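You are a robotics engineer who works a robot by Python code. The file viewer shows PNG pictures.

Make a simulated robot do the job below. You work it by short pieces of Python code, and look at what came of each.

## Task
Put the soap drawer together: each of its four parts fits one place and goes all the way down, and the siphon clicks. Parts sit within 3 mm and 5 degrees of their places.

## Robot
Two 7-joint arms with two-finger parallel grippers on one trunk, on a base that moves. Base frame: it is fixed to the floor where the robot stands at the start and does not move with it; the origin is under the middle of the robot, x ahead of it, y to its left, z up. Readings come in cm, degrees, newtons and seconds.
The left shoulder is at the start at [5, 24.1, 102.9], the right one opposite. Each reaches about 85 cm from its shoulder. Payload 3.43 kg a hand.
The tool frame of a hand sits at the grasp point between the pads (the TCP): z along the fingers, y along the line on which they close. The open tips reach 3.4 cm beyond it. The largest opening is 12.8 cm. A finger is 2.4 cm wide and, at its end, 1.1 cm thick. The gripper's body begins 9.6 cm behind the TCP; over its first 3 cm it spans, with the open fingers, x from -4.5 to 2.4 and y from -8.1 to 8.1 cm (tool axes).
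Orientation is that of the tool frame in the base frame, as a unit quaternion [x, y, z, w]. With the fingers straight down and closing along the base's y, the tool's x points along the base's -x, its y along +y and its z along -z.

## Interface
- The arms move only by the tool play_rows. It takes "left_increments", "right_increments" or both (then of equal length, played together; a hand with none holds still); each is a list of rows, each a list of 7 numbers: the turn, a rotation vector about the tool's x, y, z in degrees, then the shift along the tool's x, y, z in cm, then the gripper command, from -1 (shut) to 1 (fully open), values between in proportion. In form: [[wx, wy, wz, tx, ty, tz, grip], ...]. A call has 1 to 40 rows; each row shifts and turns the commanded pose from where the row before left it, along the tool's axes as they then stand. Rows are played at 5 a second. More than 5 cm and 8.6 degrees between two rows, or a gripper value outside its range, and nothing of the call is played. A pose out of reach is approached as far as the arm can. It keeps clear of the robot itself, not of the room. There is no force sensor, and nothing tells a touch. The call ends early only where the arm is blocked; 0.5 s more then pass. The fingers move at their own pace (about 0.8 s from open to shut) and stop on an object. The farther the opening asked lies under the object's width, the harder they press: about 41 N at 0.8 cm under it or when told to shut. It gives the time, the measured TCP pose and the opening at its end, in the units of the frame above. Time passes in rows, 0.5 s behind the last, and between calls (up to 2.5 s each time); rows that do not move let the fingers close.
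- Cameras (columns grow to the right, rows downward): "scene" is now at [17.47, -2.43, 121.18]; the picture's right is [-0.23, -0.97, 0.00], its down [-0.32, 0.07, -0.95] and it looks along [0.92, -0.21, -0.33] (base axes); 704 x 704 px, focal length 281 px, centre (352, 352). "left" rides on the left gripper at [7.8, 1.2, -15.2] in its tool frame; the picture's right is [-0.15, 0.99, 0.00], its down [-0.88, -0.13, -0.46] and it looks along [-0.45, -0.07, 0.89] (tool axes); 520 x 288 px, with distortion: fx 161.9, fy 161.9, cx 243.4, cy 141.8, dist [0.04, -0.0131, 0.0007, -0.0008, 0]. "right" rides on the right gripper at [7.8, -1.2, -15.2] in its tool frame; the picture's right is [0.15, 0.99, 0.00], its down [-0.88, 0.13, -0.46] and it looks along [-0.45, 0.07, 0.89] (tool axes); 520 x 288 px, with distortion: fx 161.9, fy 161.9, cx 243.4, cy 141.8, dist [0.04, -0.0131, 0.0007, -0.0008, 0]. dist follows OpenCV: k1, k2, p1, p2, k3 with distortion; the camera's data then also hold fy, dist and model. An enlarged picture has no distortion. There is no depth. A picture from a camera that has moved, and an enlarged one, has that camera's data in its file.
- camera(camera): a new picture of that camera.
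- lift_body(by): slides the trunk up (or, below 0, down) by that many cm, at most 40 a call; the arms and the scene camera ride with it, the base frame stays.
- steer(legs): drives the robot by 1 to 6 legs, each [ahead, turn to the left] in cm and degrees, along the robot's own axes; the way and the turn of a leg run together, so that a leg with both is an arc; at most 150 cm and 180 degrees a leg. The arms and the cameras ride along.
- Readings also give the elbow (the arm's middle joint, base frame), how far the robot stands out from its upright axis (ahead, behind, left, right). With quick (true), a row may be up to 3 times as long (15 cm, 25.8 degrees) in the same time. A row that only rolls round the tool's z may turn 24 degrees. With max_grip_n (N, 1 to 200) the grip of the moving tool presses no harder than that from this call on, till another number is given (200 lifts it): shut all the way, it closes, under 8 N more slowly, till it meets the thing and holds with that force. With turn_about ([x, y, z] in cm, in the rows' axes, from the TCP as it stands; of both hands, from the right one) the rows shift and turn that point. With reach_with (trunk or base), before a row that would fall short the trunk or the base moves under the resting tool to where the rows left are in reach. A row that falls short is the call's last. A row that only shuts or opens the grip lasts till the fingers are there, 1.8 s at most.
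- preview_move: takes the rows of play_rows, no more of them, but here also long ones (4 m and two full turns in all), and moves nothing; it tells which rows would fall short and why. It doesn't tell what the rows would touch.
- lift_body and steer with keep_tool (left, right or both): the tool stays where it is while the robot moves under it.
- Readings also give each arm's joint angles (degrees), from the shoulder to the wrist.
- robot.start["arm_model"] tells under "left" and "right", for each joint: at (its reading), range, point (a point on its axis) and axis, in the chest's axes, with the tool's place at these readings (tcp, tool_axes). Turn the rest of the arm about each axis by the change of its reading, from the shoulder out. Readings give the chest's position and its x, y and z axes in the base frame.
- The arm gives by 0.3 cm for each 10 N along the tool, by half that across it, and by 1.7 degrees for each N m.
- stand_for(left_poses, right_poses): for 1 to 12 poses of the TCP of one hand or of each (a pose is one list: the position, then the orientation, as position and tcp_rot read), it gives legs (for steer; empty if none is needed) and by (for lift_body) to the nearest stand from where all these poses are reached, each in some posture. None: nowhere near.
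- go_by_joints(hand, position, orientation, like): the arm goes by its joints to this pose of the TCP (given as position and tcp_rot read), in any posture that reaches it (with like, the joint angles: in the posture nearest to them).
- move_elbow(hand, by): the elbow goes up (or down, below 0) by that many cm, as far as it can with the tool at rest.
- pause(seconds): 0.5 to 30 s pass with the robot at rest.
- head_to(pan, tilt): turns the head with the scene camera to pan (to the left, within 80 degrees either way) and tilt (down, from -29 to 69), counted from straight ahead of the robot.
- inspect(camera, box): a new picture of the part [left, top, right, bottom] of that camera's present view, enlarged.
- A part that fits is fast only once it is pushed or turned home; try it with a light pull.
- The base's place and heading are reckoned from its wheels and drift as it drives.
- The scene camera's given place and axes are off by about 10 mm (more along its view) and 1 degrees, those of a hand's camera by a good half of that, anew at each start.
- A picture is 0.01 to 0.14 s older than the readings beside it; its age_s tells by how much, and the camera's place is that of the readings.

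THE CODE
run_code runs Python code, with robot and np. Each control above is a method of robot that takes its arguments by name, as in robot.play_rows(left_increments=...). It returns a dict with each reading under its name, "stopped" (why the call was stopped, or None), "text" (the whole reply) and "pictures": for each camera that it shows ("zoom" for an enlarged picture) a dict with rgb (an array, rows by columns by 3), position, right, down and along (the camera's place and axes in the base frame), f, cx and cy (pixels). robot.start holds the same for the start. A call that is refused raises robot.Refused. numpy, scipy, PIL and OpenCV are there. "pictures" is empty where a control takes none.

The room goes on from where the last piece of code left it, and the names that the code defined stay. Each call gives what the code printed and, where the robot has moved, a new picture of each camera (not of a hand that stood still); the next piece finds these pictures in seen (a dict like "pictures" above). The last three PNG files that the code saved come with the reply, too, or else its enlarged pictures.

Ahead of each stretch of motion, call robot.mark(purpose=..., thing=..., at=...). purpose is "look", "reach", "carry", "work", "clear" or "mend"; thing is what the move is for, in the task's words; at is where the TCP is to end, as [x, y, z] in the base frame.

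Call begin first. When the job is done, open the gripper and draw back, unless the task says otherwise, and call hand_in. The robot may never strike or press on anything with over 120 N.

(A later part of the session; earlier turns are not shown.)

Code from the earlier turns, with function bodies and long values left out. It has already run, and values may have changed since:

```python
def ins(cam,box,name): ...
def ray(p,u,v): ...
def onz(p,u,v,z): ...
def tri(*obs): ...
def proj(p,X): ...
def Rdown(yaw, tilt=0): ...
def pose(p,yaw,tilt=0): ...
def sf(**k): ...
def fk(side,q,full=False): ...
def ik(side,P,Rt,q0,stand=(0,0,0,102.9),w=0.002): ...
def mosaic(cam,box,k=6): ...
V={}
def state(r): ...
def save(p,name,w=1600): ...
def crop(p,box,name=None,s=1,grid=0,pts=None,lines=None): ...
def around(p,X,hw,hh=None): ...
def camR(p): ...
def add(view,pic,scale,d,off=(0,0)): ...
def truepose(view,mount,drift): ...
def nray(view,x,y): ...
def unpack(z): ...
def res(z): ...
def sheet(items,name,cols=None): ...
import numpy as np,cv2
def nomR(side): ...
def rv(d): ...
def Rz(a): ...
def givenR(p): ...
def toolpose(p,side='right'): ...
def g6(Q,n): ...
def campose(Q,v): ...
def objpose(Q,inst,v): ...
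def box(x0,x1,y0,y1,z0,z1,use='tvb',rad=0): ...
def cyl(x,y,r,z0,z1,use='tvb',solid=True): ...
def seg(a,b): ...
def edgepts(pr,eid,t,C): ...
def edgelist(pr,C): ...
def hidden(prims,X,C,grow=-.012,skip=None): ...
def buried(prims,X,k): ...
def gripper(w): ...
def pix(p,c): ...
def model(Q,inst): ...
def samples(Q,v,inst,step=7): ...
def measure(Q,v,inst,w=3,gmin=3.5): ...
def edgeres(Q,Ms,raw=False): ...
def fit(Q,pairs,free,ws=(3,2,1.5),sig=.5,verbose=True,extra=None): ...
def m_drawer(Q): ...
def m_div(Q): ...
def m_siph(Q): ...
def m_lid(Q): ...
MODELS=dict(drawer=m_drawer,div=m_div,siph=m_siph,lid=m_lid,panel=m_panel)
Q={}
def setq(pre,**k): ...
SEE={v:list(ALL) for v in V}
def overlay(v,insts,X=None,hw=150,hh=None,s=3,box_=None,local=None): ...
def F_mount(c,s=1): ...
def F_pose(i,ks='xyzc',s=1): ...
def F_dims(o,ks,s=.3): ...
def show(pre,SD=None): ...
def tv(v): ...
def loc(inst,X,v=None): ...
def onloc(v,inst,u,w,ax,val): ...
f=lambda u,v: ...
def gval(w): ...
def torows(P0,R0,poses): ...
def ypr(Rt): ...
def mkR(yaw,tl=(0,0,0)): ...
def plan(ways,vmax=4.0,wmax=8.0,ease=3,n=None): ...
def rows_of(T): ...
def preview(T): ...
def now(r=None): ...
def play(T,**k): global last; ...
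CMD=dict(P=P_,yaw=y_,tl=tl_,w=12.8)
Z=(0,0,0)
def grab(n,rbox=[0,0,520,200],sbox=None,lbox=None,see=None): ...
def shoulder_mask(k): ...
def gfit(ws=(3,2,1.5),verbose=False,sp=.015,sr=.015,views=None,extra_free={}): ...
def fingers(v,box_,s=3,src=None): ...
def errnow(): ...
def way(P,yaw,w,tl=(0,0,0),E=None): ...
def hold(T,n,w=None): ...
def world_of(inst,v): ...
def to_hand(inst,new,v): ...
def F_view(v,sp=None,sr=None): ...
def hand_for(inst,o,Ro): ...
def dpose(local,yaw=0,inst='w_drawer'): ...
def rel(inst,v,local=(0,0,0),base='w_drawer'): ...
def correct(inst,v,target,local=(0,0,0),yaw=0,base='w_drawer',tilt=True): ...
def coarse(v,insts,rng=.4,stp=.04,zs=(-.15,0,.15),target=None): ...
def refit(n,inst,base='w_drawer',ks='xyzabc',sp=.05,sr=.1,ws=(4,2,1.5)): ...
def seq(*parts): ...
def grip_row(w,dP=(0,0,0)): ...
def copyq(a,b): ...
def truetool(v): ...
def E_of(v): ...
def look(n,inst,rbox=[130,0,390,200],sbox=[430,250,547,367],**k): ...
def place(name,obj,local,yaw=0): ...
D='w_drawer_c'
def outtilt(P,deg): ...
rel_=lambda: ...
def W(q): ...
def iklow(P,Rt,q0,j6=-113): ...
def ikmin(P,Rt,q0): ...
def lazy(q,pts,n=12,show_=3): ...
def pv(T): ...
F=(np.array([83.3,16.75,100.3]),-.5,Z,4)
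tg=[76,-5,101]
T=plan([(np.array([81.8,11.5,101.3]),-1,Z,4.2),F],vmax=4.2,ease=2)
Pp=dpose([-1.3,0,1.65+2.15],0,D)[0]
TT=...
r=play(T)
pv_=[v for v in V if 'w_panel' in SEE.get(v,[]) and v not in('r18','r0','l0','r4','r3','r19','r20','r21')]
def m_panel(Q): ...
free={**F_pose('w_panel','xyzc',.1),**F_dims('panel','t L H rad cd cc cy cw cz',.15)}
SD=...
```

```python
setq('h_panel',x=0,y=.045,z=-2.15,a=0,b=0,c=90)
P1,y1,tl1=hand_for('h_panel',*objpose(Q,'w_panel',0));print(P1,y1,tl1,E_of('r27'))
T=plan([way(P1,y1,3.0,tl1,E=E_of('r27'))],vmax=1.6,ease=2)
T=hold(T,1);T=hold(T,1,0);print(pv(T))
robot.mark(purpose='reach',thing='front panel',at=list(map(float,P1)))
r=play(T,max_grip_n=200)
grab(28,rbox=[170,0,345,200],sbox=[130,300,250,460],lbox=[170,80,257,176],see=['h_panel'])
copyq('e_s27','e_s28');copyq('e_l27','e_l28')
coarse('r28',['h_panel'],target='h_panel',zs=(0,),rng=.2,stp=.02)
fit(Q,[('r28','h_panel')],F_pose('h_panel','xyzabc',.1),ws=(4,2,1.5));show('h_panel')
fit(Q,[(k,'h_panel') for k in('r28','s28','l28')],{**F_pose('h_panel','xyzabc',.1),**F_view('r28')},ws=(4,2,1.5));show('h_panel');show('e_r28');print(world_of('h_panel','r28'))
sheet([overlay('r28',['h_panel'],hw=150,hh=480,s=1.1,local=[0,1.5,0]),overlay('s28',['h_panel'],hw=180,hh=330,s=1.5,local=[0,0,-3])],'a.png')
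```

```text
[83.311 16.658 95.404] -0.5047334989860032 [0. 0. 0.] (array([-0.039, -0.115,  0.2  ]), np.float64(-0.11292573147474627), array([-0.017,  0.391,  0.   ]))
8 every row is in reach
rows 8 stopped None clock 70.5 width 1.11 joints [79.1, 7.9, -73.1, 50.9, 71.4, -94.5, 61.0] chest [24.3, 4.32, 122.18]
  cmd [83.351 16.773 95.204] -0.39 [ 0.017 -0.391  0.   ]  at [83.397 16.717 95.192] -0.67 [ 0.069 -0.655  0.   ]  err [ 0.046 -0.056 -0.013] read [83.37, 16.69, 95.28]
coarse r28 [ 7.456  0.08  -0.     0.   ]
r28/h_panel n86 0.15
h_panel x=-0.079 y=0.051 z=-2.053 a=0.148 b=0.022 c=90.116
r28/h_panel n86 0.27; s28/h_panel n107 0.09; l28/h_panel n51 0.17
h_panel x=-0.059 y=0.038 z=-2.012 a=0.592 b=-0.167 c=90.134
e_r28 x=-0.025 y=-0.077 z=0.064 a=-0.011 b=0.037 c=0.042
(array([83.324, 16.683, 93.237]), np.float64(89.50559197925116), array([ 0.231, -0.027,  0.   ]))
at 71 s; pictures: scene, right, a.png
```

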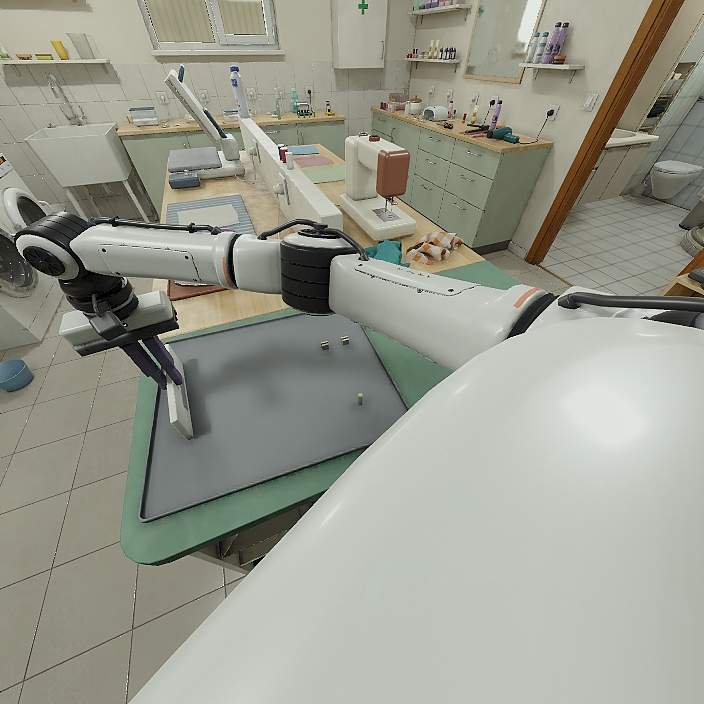

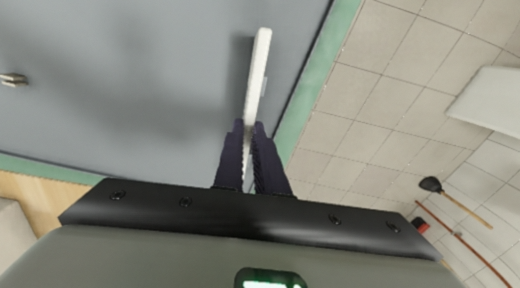

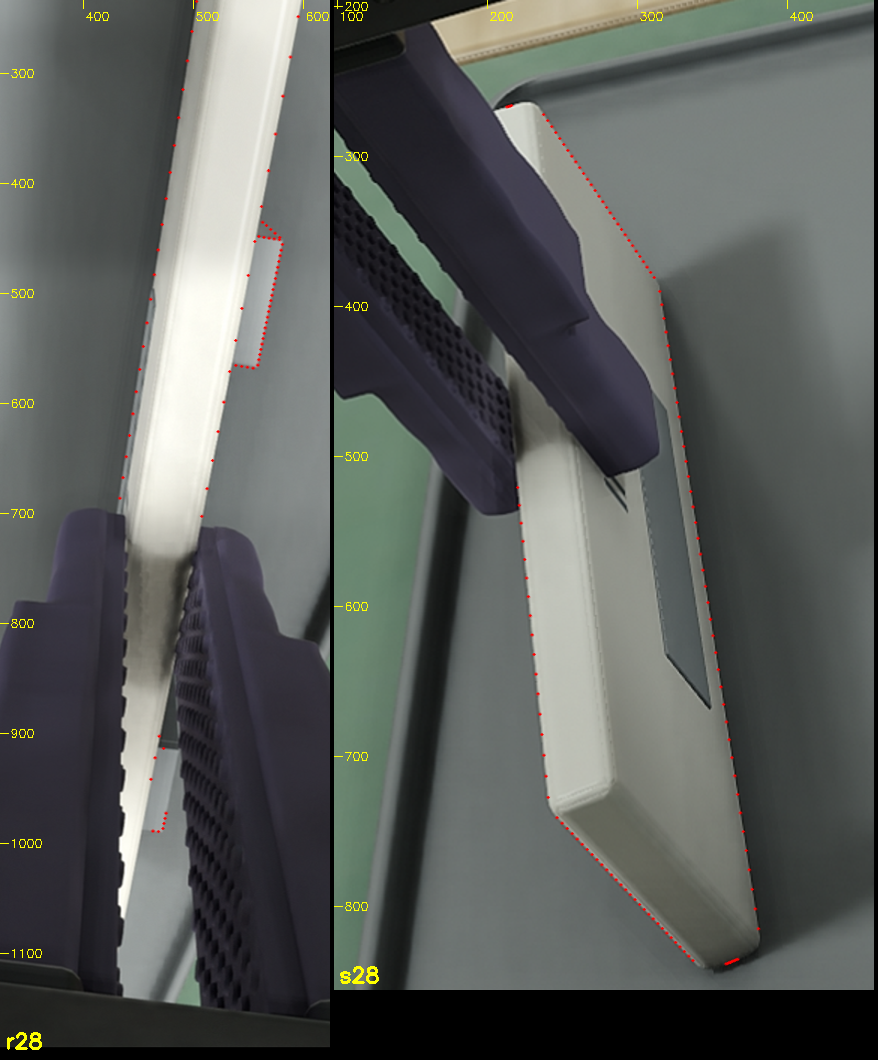

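```python
PX=-1.31
setq('drawer',k1=.665,k0=.365,kc=0,ky=4.99,kw=1.39)
P1,y1,tl1=hand_for('h_panel',*dpose([PX,0,Q['panel.H']+.8],0,D));print(P1,y1,tl1)
c=CMD['P'].copy()
T=plan([(c+[-.1,-.1,2.8],CMD['yaw'],CMD['tl'],0),(np.array([80.3,10,101.5]),-9,Z,0),(np.array([65.5,-21,102.6]),-57,Z,0),(np.array([52.3,-48.3,102.3]),-92,tl1,0),(P1,y1,tl1,0)],vmax=4.0,wmax=8.0,ease=3)
print(T[:,:4]);print(robot.preview_move(right_increments=rows_of(T))['text'])
```

```text
[ 50.872 -52.363 100.555] -96.08666866625369 [-0.572  0.228  0.   ]
[[ 83.339  16.762  96.164  -0.392]
 [ 83.243  16.663  98.078  -0.396]
 [ 82.399  14.807  99.992  -2.651]
 [ 80.96   11.486 101.247  -6.991]
 [ 79.39    8.011 101.66  -11.804]
 [ 77.774   4.535 101.901 -16.972]
 [ 76.138   1.066 102.098 -22.376]
 [ 74.486  -2.397 102.255 -27.926]
 [ 72.822  -5.857 102.379 -33.539]
 [ 71.151  -9.313 102.473 -39.139]
 [ 69.477 -12.769 102.539 -44.655]
 [ 67.803 -16.225 102.58  -50.011]
 [ 66.133 -19.683 102.599 -55.132]
 [ 64.457 -23.139 102.599 -59.984]
 [ 62.735 -26.571 102.593 -64.725]
 [ 60.986 -29.99  102.579 -69.369]
 [ 59.234 -33.408 102.557 -73.911]
 [ 57.503 -36.836 102.523 -78.347]
 [ 55.817 -40.286 102.475 -82.667]
 [ 54.204 -43.771 102.411 -86.857]
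 [ 52.697 -47.302 102.327 -90.899]
 [ 51.696 -49.931 101.859 -93.707]
 [ 51.143 -51.55  100.987 -95.3  ]
 [ 50.872 -52.363 100.555 -96.087]]
every row is in reach
at 71 s; pictures: scene
```

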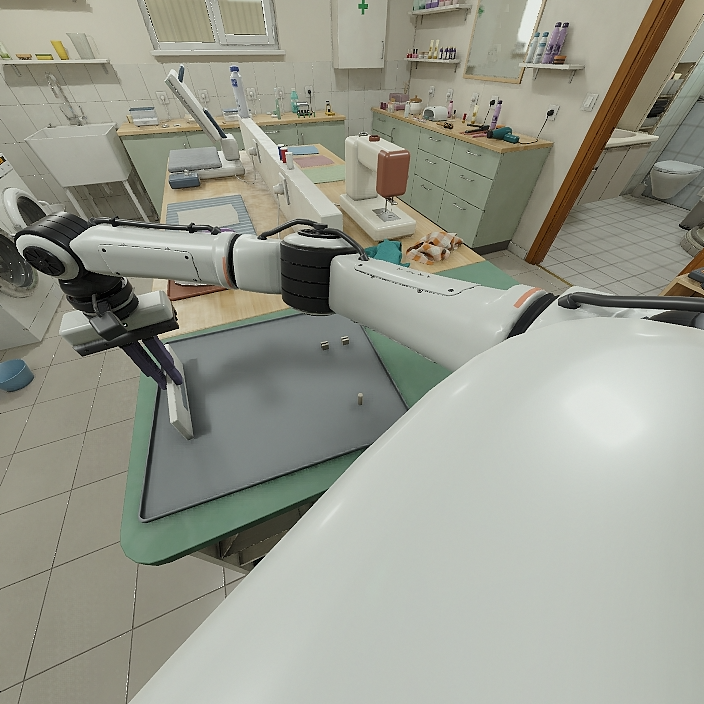

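```python
robot.mark(purpose='carry',thing='front panel',at=[50.87,-52.36,94.75])
r=play(T)
look(29,'h_panel',rbox=[170,0,470,200],sbox=[440,260,600,377],sp=.03,sr=.1)
print(rel('h_panel','r29',base=D),rel('h_panel','r29',(0,0,-Q['panel.H']),base=D))
sheet([overlay('r29',['h_panel',D],box_=[250,100,1500,1150],s=1.2)],'a.png')
```

```text
rows 24 stopped None clock 75.9 width 1.11 joints [83.7, 142.9, -86.0, 110.3, 94.4, -88.6, 83.4] chest [24.3, 4.32, 122.15]
  cmd [ 50.872 -52.363 100.555] -96.09 [-0.572  0.228  0.   ]  at [ 50.899 -52.427 100.666] -96.1 [-0.414  0.286  0.   ]  err [ 0.027 -0.064  0.111] read [50.92, -52.46, 100.63]
coarse r29 [ 7.32 -0.08  0.04 -0.15]
r29/w_drawer_c n323 0.23
e_r29 x=-0.073 y=0.034 z=-0.101 a=0.019 b=-0.006 c=-0.005
coarse s29 [ 7.788 -0.     0.04   0.   ]
s29/w_drawer_c n250 0.12
e_s29 x=0.017 y=-0.008 z=-0.002 a=0.006 b=0.003 c=-0.005
r29/h_panel n82 0.28
h_panel x=-0.064 y=0.038 z=-2.026 a=0.655 b=-0.063 c=90.037
(array([-1.355, -0.019,  7.57 ]), np.float64(-0.12), array([ 0.233,  0.173, -0.   ])) (array([-1.376,  0.009,  0.794]), np.float64(-0.12), array([ 0.233,  0.173, -0.   ]))
at 76 s; pictures: scene, right, a.png
```

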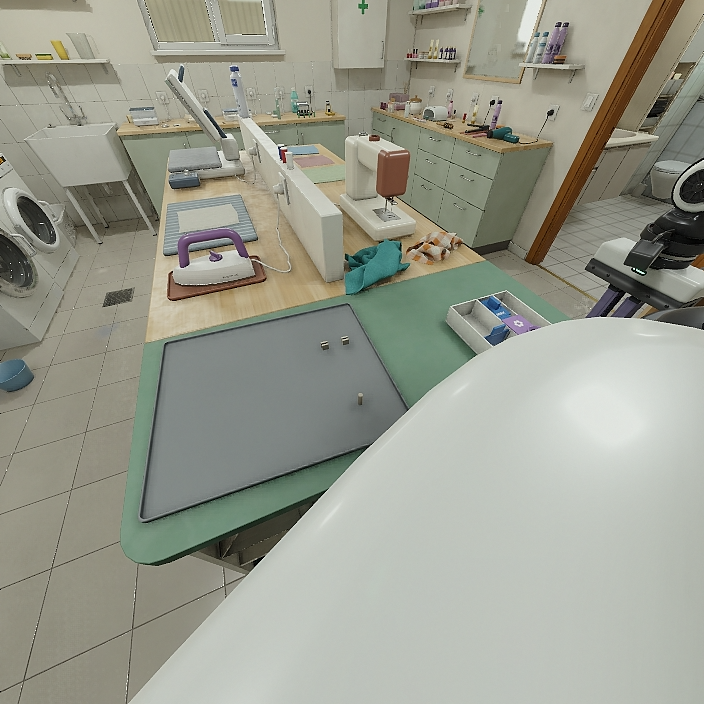

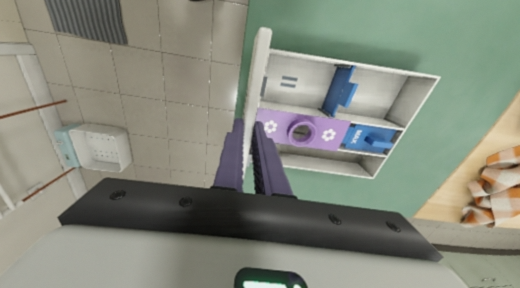

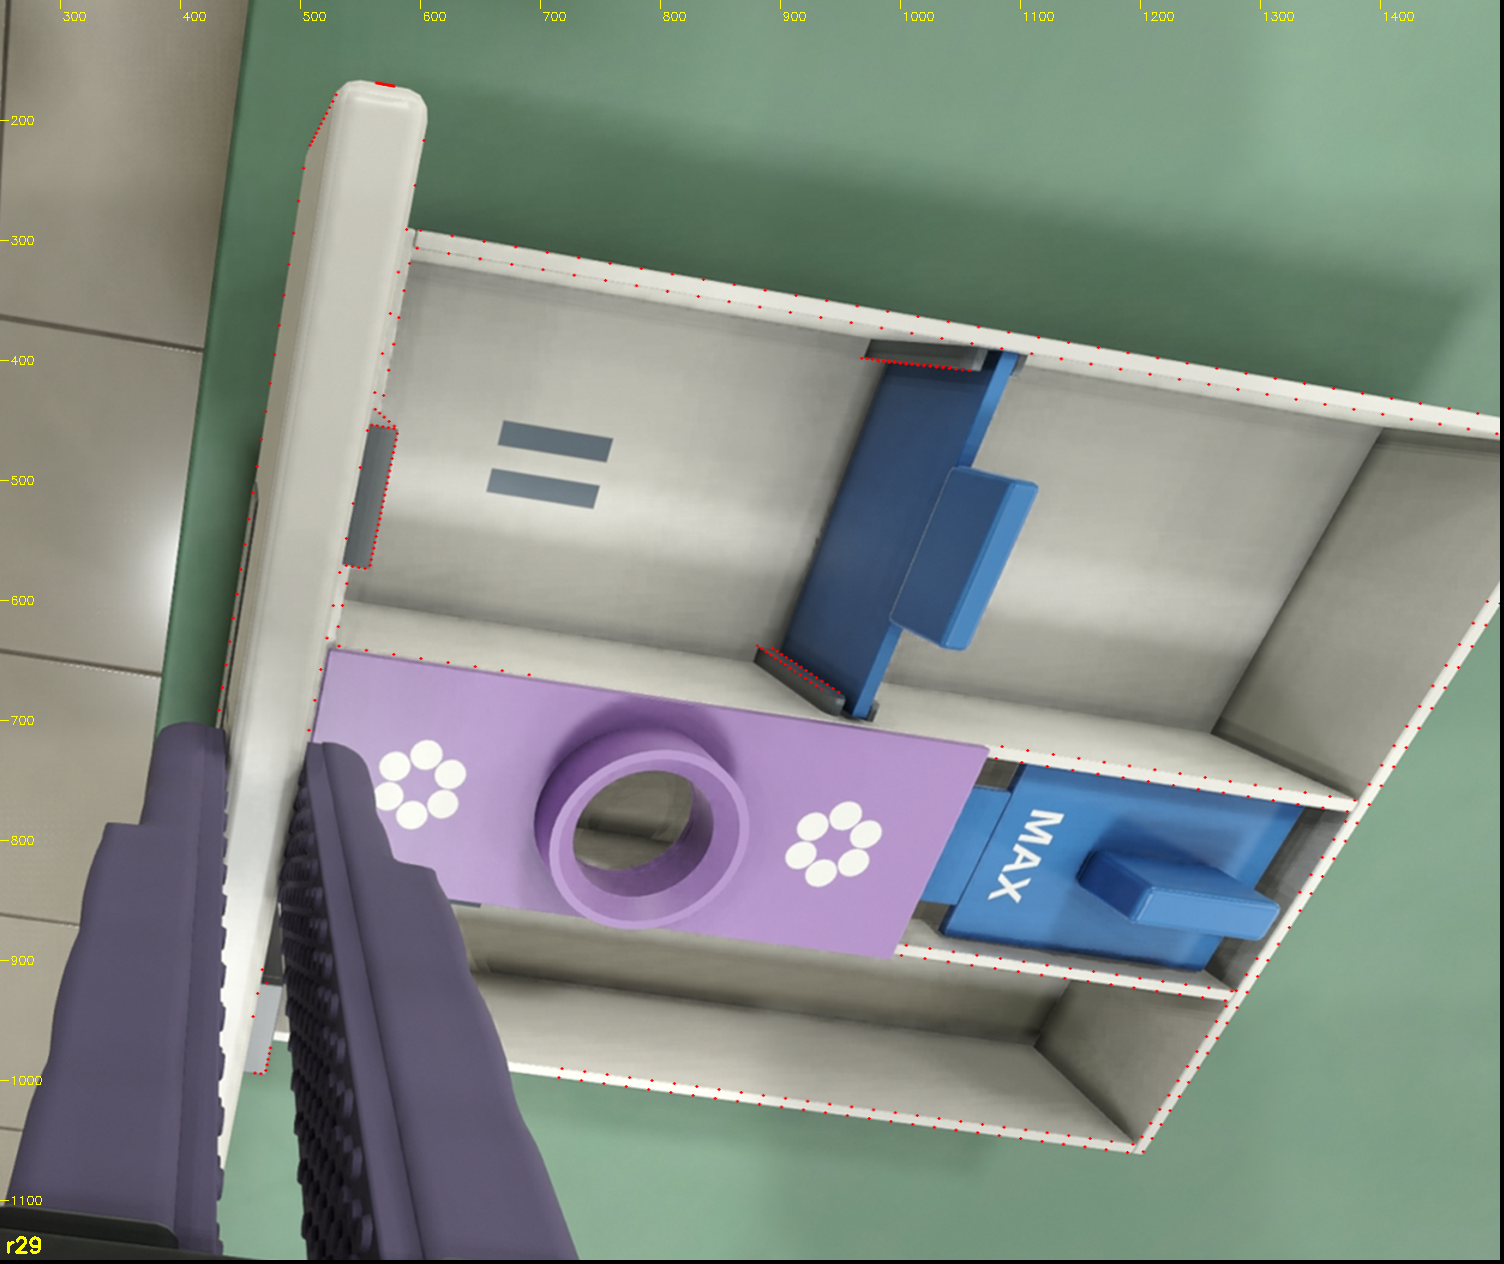

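```python
def lines(v,inst,segs,box_,s):
    o,Ro=objpose(Q,inst,v);p=tv(v);L=[tuple(proj(p,np.array(sg,float)@Ro.T+o)) for sg in segs];return crop(p,box_,None,s,20,None,L)
t=Q['drawer.t'];Wd=Q['drawer.W']/2
sg=[[(t,Wd+.6,0),(t,Wd+.1,0)],[(t,Wd-1,0),(t,Wd-2,0)],[(t,3.2,0),(t,2.4,0)],[(t,-Wd,0),(t,-Wd-.5,0)],[(1,Wd,0),(2,Wd,0)]]
sheet([lines('r29',D,sg,[540,260,660,420],5),lines('r29',D,sg,[480,560,580,720],5),overlay('r29',['h_panel'],hw=55,hh=80,s=5,local=[0,10,-2])],'a.png')
print(onloc('r29',D,595.5,293,2,0),onloc('r29',D,593,306,2,0))
```

```text
[0.264 8.951 0.   ] [0.265 8.698 0.   ]
at 76 s; pictures: a.png
```

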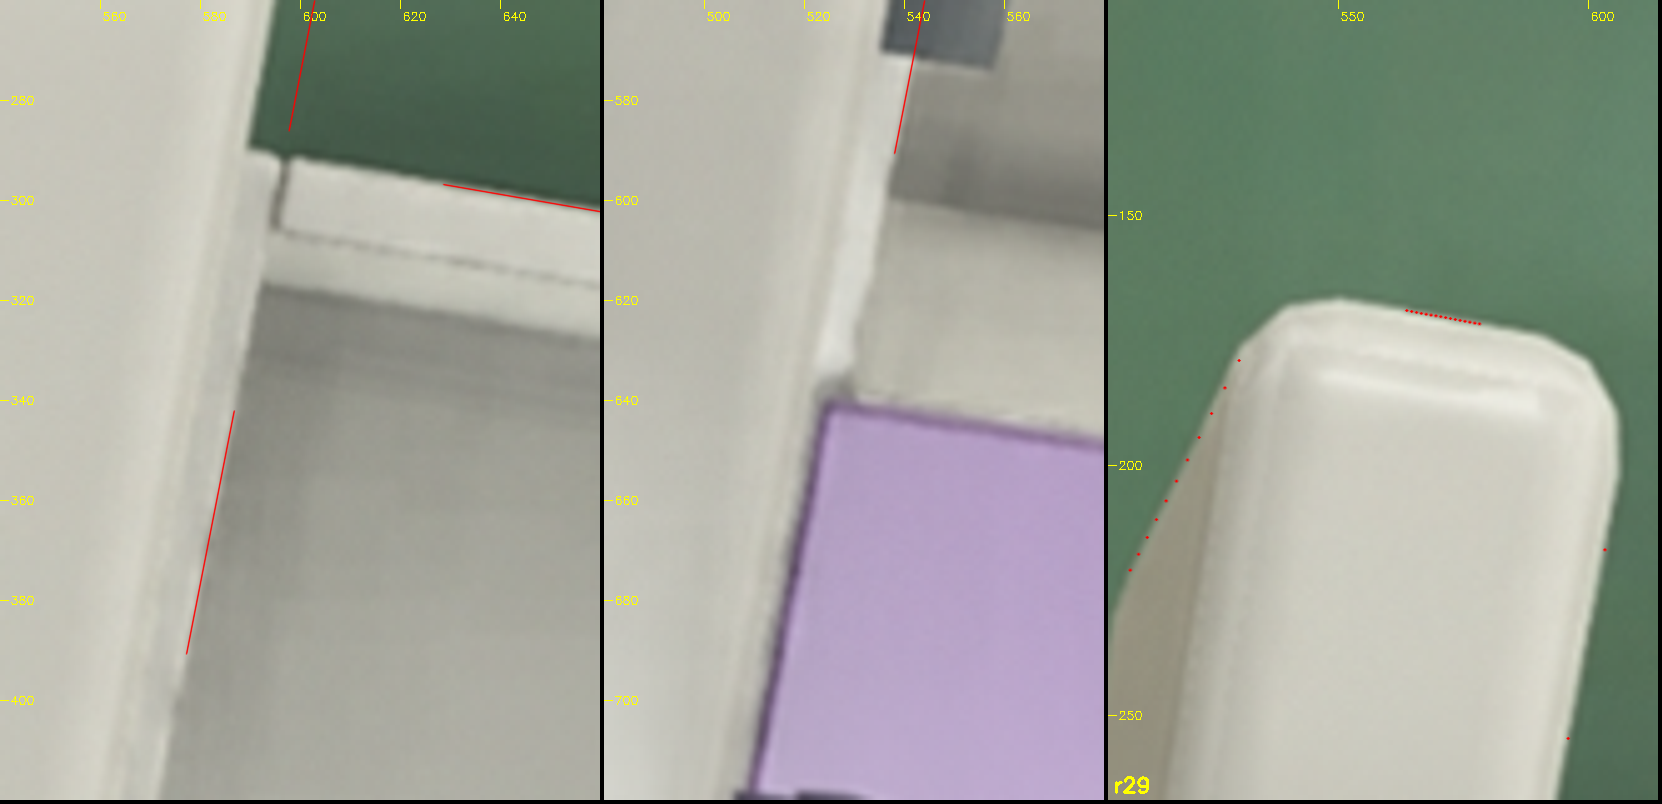

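```python
w=correct('h_panel','r29',[PX-.01,0,-1.4],local=(0,0,-Q['panel.H']),yaw=0,base=D);print(w,CMD)
T=plan([(*w,0)],vmax=.4,ease=1)
T[:,:2]=w[0][:2];T[:,3]=w[1];T[:,4:7]=w[2]
r=play(T)
look(30,'h_panel',rbox=[170,0,470,200],sbox=[440,260,557,377],sp=.03,sr=.1)
print(rel('h_panel','r30',base=D),rel('h_panel','r30',(0,0,-Q['panel.H']),base=D))
sheet([overlay('r30',['h_panel',D],box_=[350,100,900,1150],s=1.0)],'a.png')
```

```text
(array([ 50.904, -52.339,  98.361]), np.float64(-95.97178975022725), array([-0.822,  0.078,  0.   ])) {'P': array([ 50.872, -52.363, 100.555]), 'yaw': np.float64(-96.08666866625369), 'tl': array([-0.572,  0.228,  0.   ]), 'w': np.float64(0.0)}
rows 7 stopped None clock 77.7 width 1.11 joints [84.4, 142.8, -90.2, 111.0, 92.0, -85.0, 84.0] chest [24.3, 4.32, 122.15]
  cmd [ 50.904 -52.339  98.361] -95.97 [-0.822  0.078  0.   ]  at [ 50.977 -52.302  98.318] -96.06 [-0.849  0.086  0.   ]  err [ 0.073  0.037 -0.043] read [51.0, -52.26, 98.3]
coarse r30 [ 7.276 -0.08  -0.     0.   ]
r30/w_drawer_c n342 0.23
e_r30 x=-0.074 y=0.025 z=-0.003 a=-0.062 b=0.048 c=0.047
coarse s30 [ 7.784 -0.    -0.     0.   ]
s30/w_drawer_c n249 0.13
e_s30 x=0.006 y=-0.015 z=0.003 a=0.005 b=0.006 c=0.005
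r30/h_panel n89 0.28
h_panel x=-0.063 y=0.038 z=-2.029 a=0.701 b=-0.016 c=90.006
(array([-1.288,  0.064,  5.328]), np.float64(-0.05), array([-0.219,  0.021,  0.   ])) (array([-1.291,  0.038, -1.448]), np.float64(-0.05), array([-0.219,  0.021,  0.   ]))
at 78 s; pictures: scene, right, a.png
```

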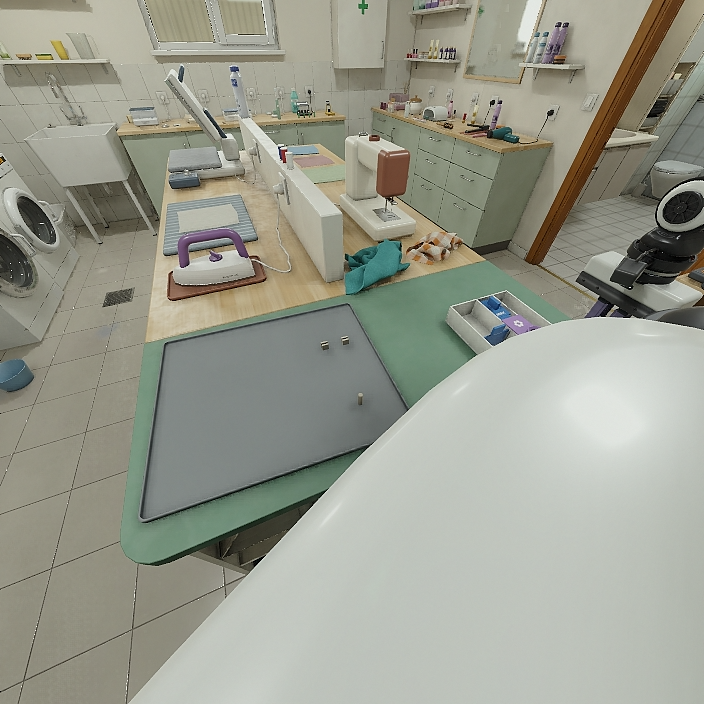

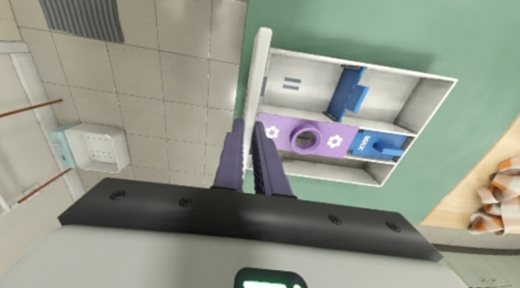

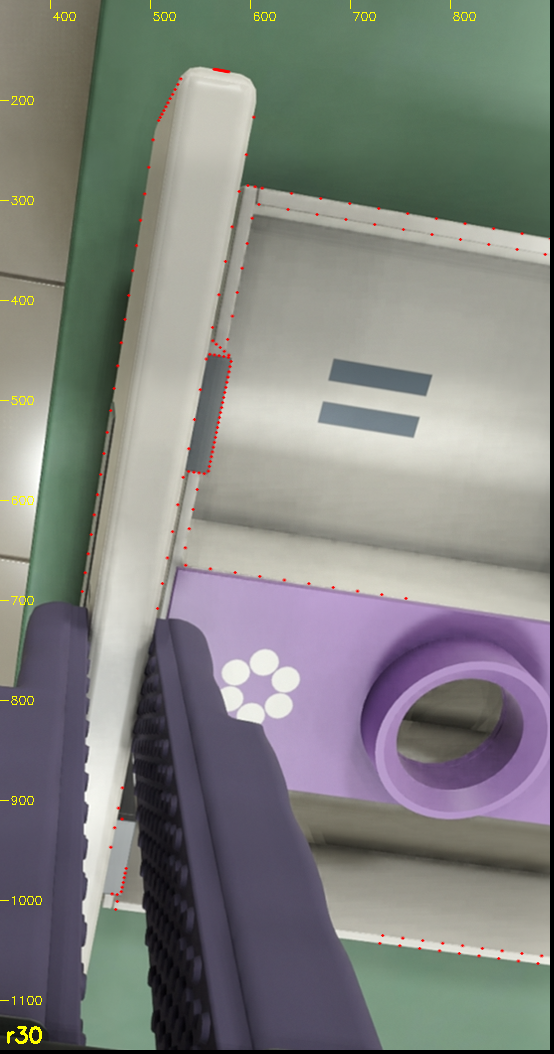

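```python
w=correct('h_panel','r30',[PX,0.01,-5.2],local=(0,0,-Q['panel.H']),yaw=0,base=D,tilt=False);print(w,CMD)
T=plan([(*w,0)],vmax=.6,ease=2)
r=play(T)
look(31,'h_panel',rbox=[170,0,500,200],sbox=[440,260,557,377],sp=.05,sr=.1)
print(rel('h_panel','r31',base=D),rel('h_panel','r31',(0,0,-Q['panel.H']),base=D))
sheet([overlay('r31',['h_panel',D],box_=[350,100,900,1150],s=1.0)],'a.png')
```

```text
(array([ 50.882, -52.365,  94.609]), np.float64(-95.91746938545795), array([-0.822,  0.077,  0.   ])) {'P': array([ 50.904, -52.339,  98.361]), 'yaw': np.float64(-95.97178975022725), 'tl': array([-0.822,  0.078,  0.   ]), 'w': np.float64(0.0)}
rows 9 stopped None clock 79.8 width 1.11 joints [85.8, 141.9, -96.9, 109.9, 89.3, -80.0, 83.8] chest [24.25, 4.38, 122.17]
  cmd [ 50.882 -52.365  94.609] -95.92 [-0.822  0.077  0.   ]  at [ 50.847 -52.433  94.846] -96.07 [-0.627  0.16   0.   ]  err [-0.035 -0.068  0.238] read [50.94, -52.44, 94.86]
coarse r31 [ 6.997 -0.     0.04   0.   ]
r31/w_drawer_c n317 0.46
e_r31 x=-0.047 y=0.036 z=-0.049 a=-0.001 b=-0.143 c=0.008
coarse s31 [ 7.814  0.08  -0.12  -0.15 ]
s31/w_drawer_c n249 0.13
e_s31 x=0.031 y=-0.040 z=-0.010 a=0.024 b=0.021 c=0.002
r31/h_panel n87 0.33
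h_panel x=-0.063 y=0.046 z=-2.038 a=0.687 b=-0.043 c=90.056
(array([-1.324, -0.035,  1.794]), np.float64(-0.05), array([ 0.061, -0.092,  0.   ])) (array([-1.313, -0.027, -4.982]), np.float64(-0.05), array([ 0.061, -0.092,  0.   ]))
at 80 s; pictures: scene, right, a.png
```

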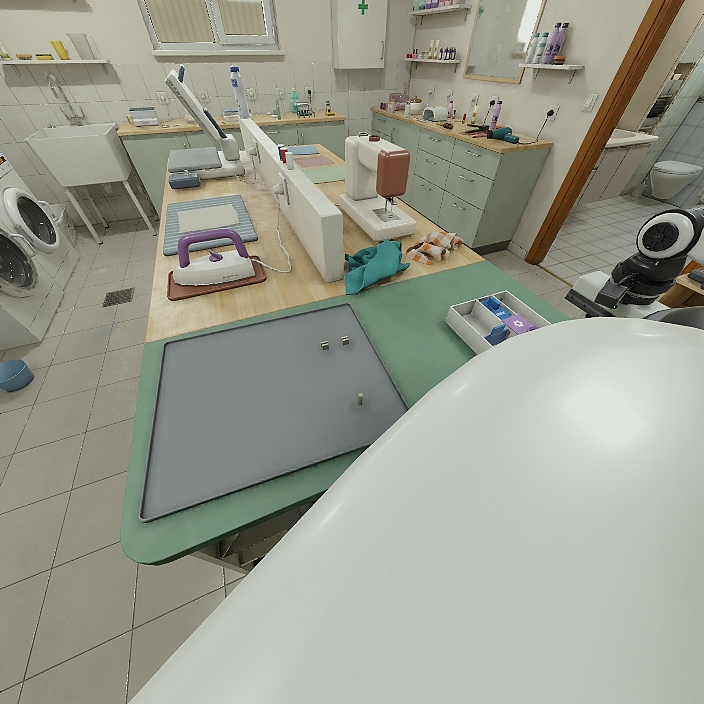

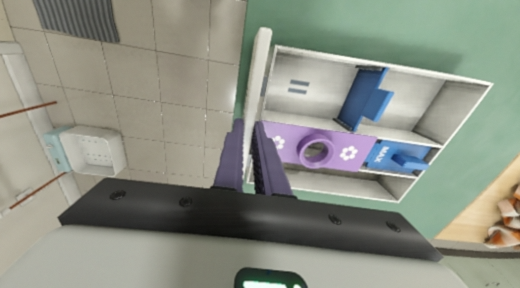

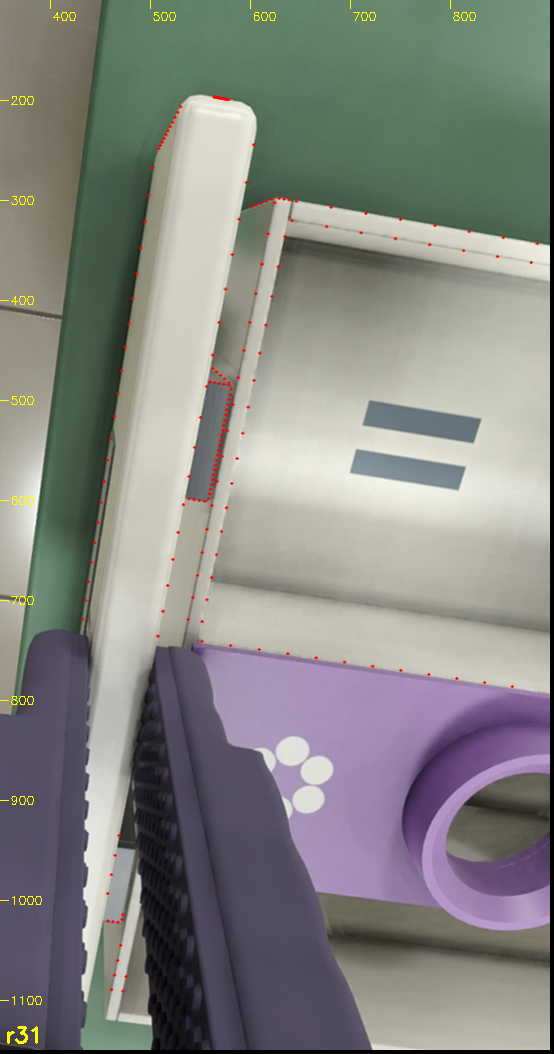

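```python
c=CMD['P'].copy()+[0,0,.24];y0=CMD['yaw'];t0=CMD['tl'].copy()
end=np.array([53.5,-55,108])
T=seq(lambda:plan([(c,y0,t0,0)],vmax=.3,ease=0),lambda:grip_row(2.6),lambda:plan([(c+[0,0,3.5],y0,t0,3.5),(end,y0,Z,12.8)],vmax=3,ease=2))
print(T[:,[0,1,2,7]]);print(robot.preview_move(right_increments=rows_of(T))['text'])
```

```text
[[ 50.882 -52.365  94.849   0.   ]
 [ 50.882 -52.365  94.849   2.6  ]
 [ 50.882 -52.365  95.783   2.736]
 [ 50.882 -52.365  97.65    3.248]
 [ 51.02  -52.504 100.44    4.555]
 [ 51.573 -53.061 103.125   6.684]
 [ 52.434 -53.927 105.643   9.475]
 [ 53.127 -54.624 107.231  11.638]
 [ 53.5   -55.    108.     12.8  ]]
every row is in reach
at 80 s; pictures: scene
```

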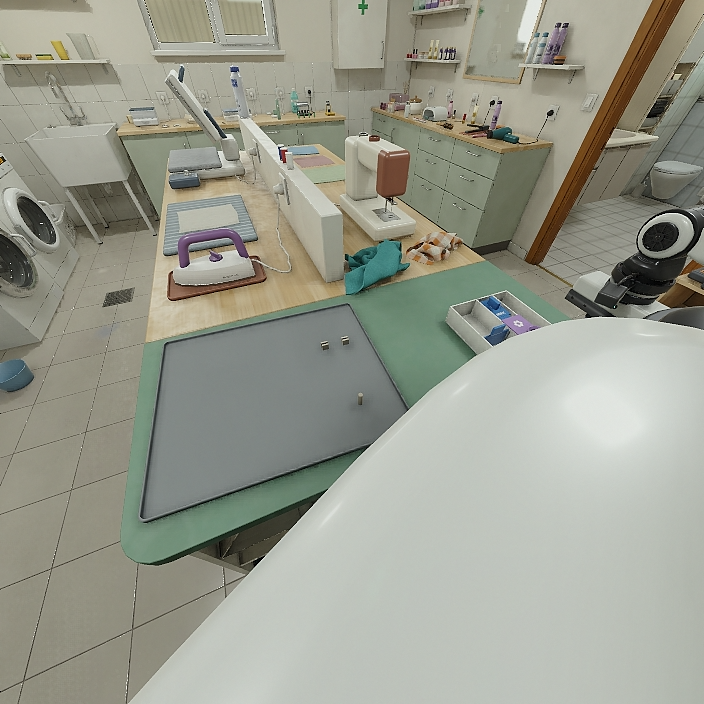

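```python
end2=np.array([54,-55.5,111])
T2=seq(lambda:plan([(c,y0,t0,0)],vmax=.3,ease=0),lambda:grip_row(2.6),lambda:plan([(c+[0,0,3.5],y0,t0,3.5),(end2,y0,Z,12.8)],vmax=3.2,ease=2))
t=robot.preview_move(right_increments=rows_of(T2))['text'];print(t)
if 'every row is in reach' in t: T,end=T2,end2
robot.mark(purpose='clear',thing='front panel',at=list(map(float,end)))
r=play(T)
place('w_panel_c','panel',[PX,0,1.79],0);PLACED=['w_div_c','w_siph_c','w_lid_c','w_panel_c']
look(32,None,rbox=[170,0,420,170],sbox=[440,260,557,377])
fit(Q,[(k,i) for k in['r32','s32'] for i in PLACED],{k:v for i in PLACED for k,v in {**F_pose(i,'xyz',.15),**F_pose(i,'abc',.2)}.items()},ws=(4,2,1.5))
for i in PLACED: print(i,rel(i,0,base=D))
save(V['r32'],'a.png',1500);save(V['s32'],'b.png')
```

```text
every row is in reach
rows 10 stopped None clock 82.6 width 12.77 joints [75.6, 135.1, -66.5, 95.3, 101.5, -102.0, 79.3] chest [24.32, 4.35, 122.03]
  cmd [ 54.  -55.5 111. ] -95.92 [ 0. -0.  0.]  at [ 54.095 -55.43  110.932] -95.91 [-0.091  0.02   0.   ]  err [ 0.095  0.07  -0.068] read [54.06, -55.44, 111.03]
coarse r32 [ 7.69 -0.16 -0.04  0.  ]
r32/w_drawer_c n355 0.18
e_r32 x=-0.163 y=-0.038 z=-0.011 a=0.039 b=-0.012 c=0.029
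coarse s32 [ 7.798  0.08  -0.16  -0.15 ]
s32/w_drawer_c n253 0.13
e_s32 x=0.012 y=-0.011 z=-0.003 a=0.004 b=0.004 c=0.001
r32/w_div_c n79 0.18; r32/w_siph_c n80 0.30; r32/w_lid_c n168 0.30; r32/w_panel_c n100 0.09; s32/w_div_c n48 0.22; s32/w_siph_c n51 0.28; s32/w_lid_c n49 0.06
w_div_c (array([11.976,  5.011, -0.178]), np.float64(0.07), array([ 0.162, -0.031,  0.   ]))
w_siph_c (array([20.487, -1.51 , -0.661]), np.float64(179.77), array([ 0.18 ,  0.011, -0.   ]))
w_lid_c (array([ 7.468, -1.497,  0.341]), np.float64(0.02), array([ 0.039,  0.104, -0.   ]))
w_panel_c (array([-1.28 , -0.043,  1.848]), np.float64(0.01), array([-0.047, -0.148,  0.   ]))
at 83 s; pictures: scene, right, a.png, b.png
```

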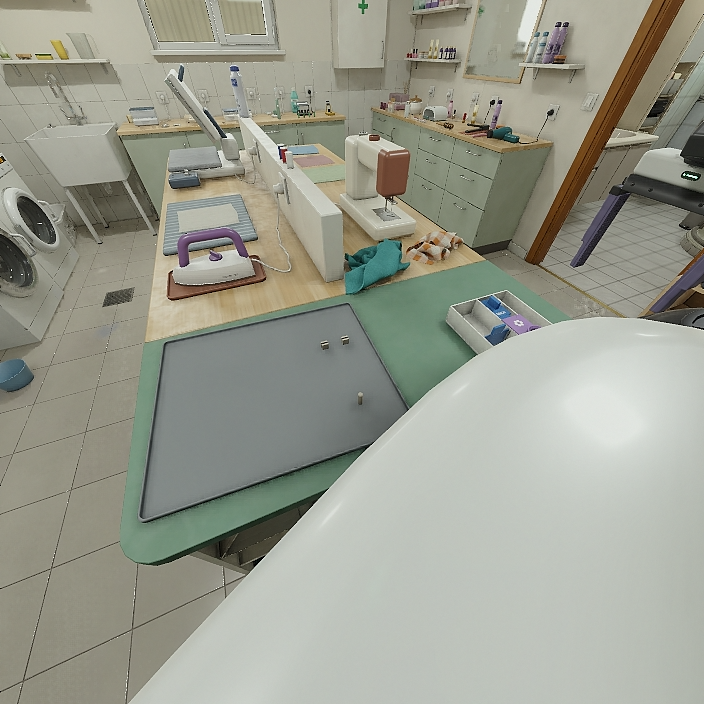

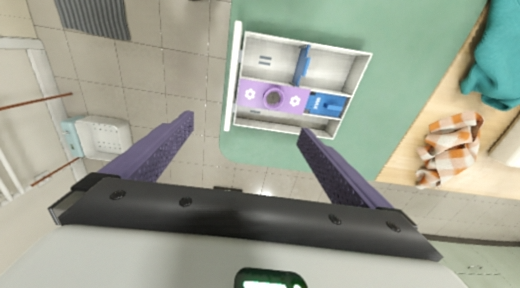

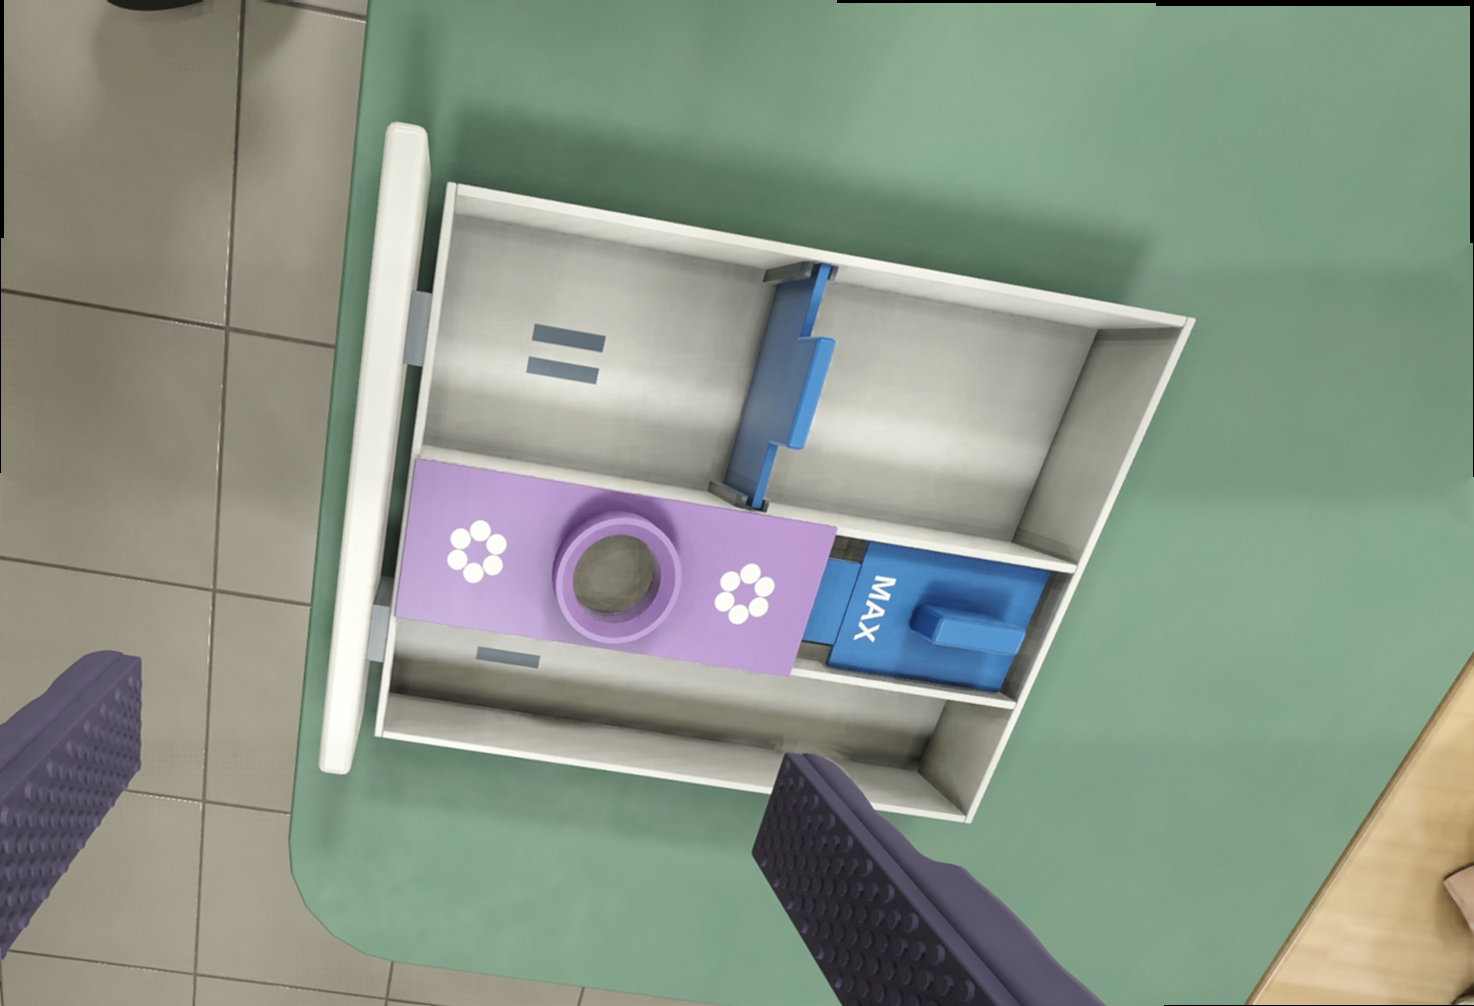

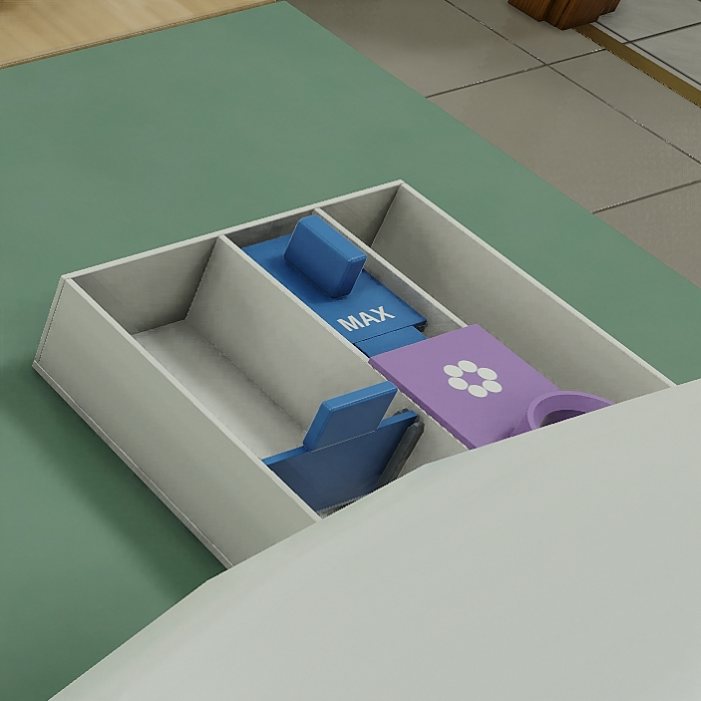

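```python
print(V['r32']['rgb'].shape,V['r25']['rgb'].shape)
refit(25,None,base=[D])
xb=Q['drawer.L']-Q['drawer.t']
print('floor',onloc('r32',D,1098,329,0,xb),onloc('r32',D,1015,541,0,xb),onloc('r25',D,606,804,0,xb),onloc('r25',D,606,804,1,1.2))
print('drawer bottom',onloc('r25',D,867,850,1,Q['drawer.W']/2),onloc('s32',D,33,365,0,Q['drawer.L']))
print('lid edge top/bottom',onloc('r25',D,354,542,1,1.2),onloc('r25',D,369,541,1,1.2))
print('divider bottom',rel('w_div_c',0,(0,0,-Q['div.H']),base=D)[0],'panel bottom',rel('w_panel_c',0,(0,0,-Q['panel.H']),base=D)[0])
crop(V['r25'],[290,340,720,600],'a.png',3,50)
```

```text
(1006, 1474, 3) (1017, 1051, 3)
coarse r25 [ 7.077 -0.04  -0.08   0.   ]
r25/w_drawer_c n254 0.21
e_r25 x=-0.016 y=-0.082 z=0.025 a=0.041 b=-0.013 c=-0.092
floor [23.664  8.702 -4.535] [23.664  1.279 -4.284] [23.664  1.184 -4.55 ] [23.652  1.2   -4.532]
drawer bottom [23.962  8.985 -4.855] [23.949  8.944 -4.875]
lid edge top/bottom [14.759  1.2    0.389] [14.791  1.2    0.06 ]
divider bottom [11.978  5.023 -4.561] panel bottom [-1.262 -0.048 -4.928]
at 83 s; pictures: a.png
```

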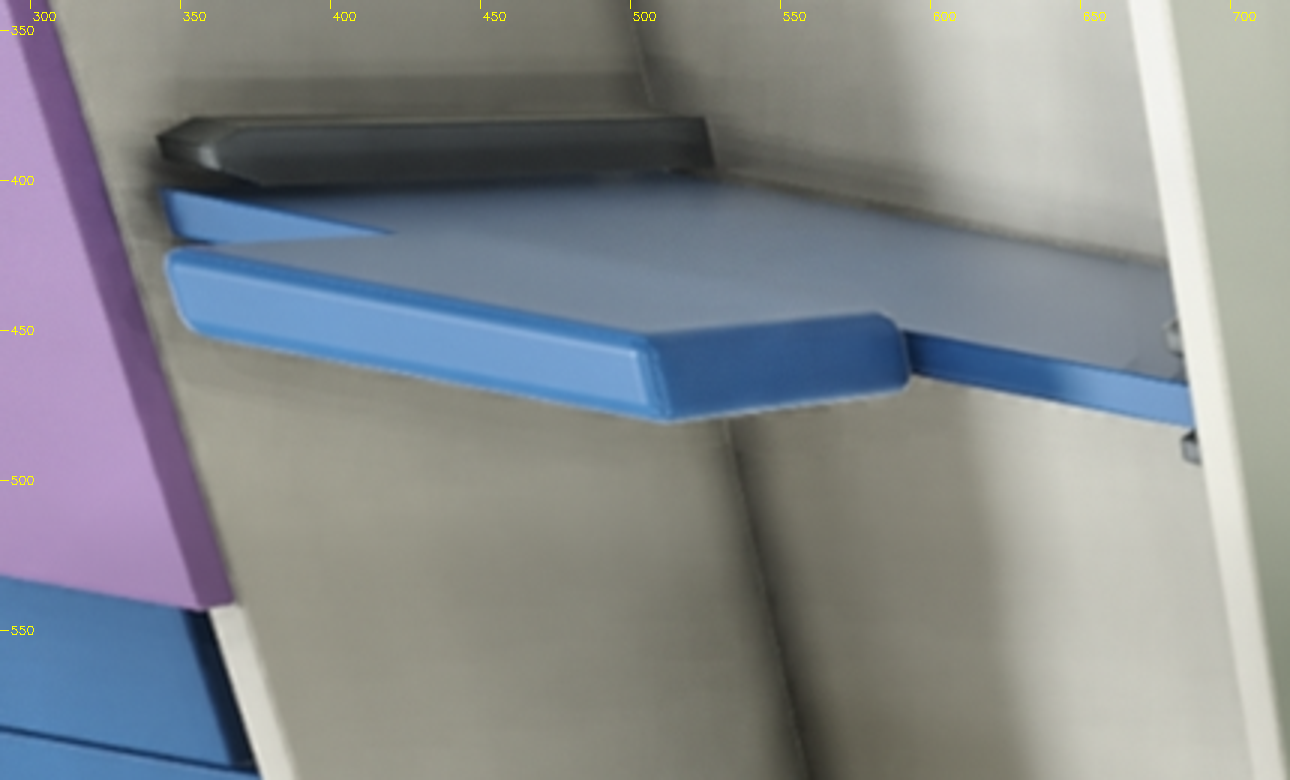

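Request:
hand_in()

```text
Handed in.
```

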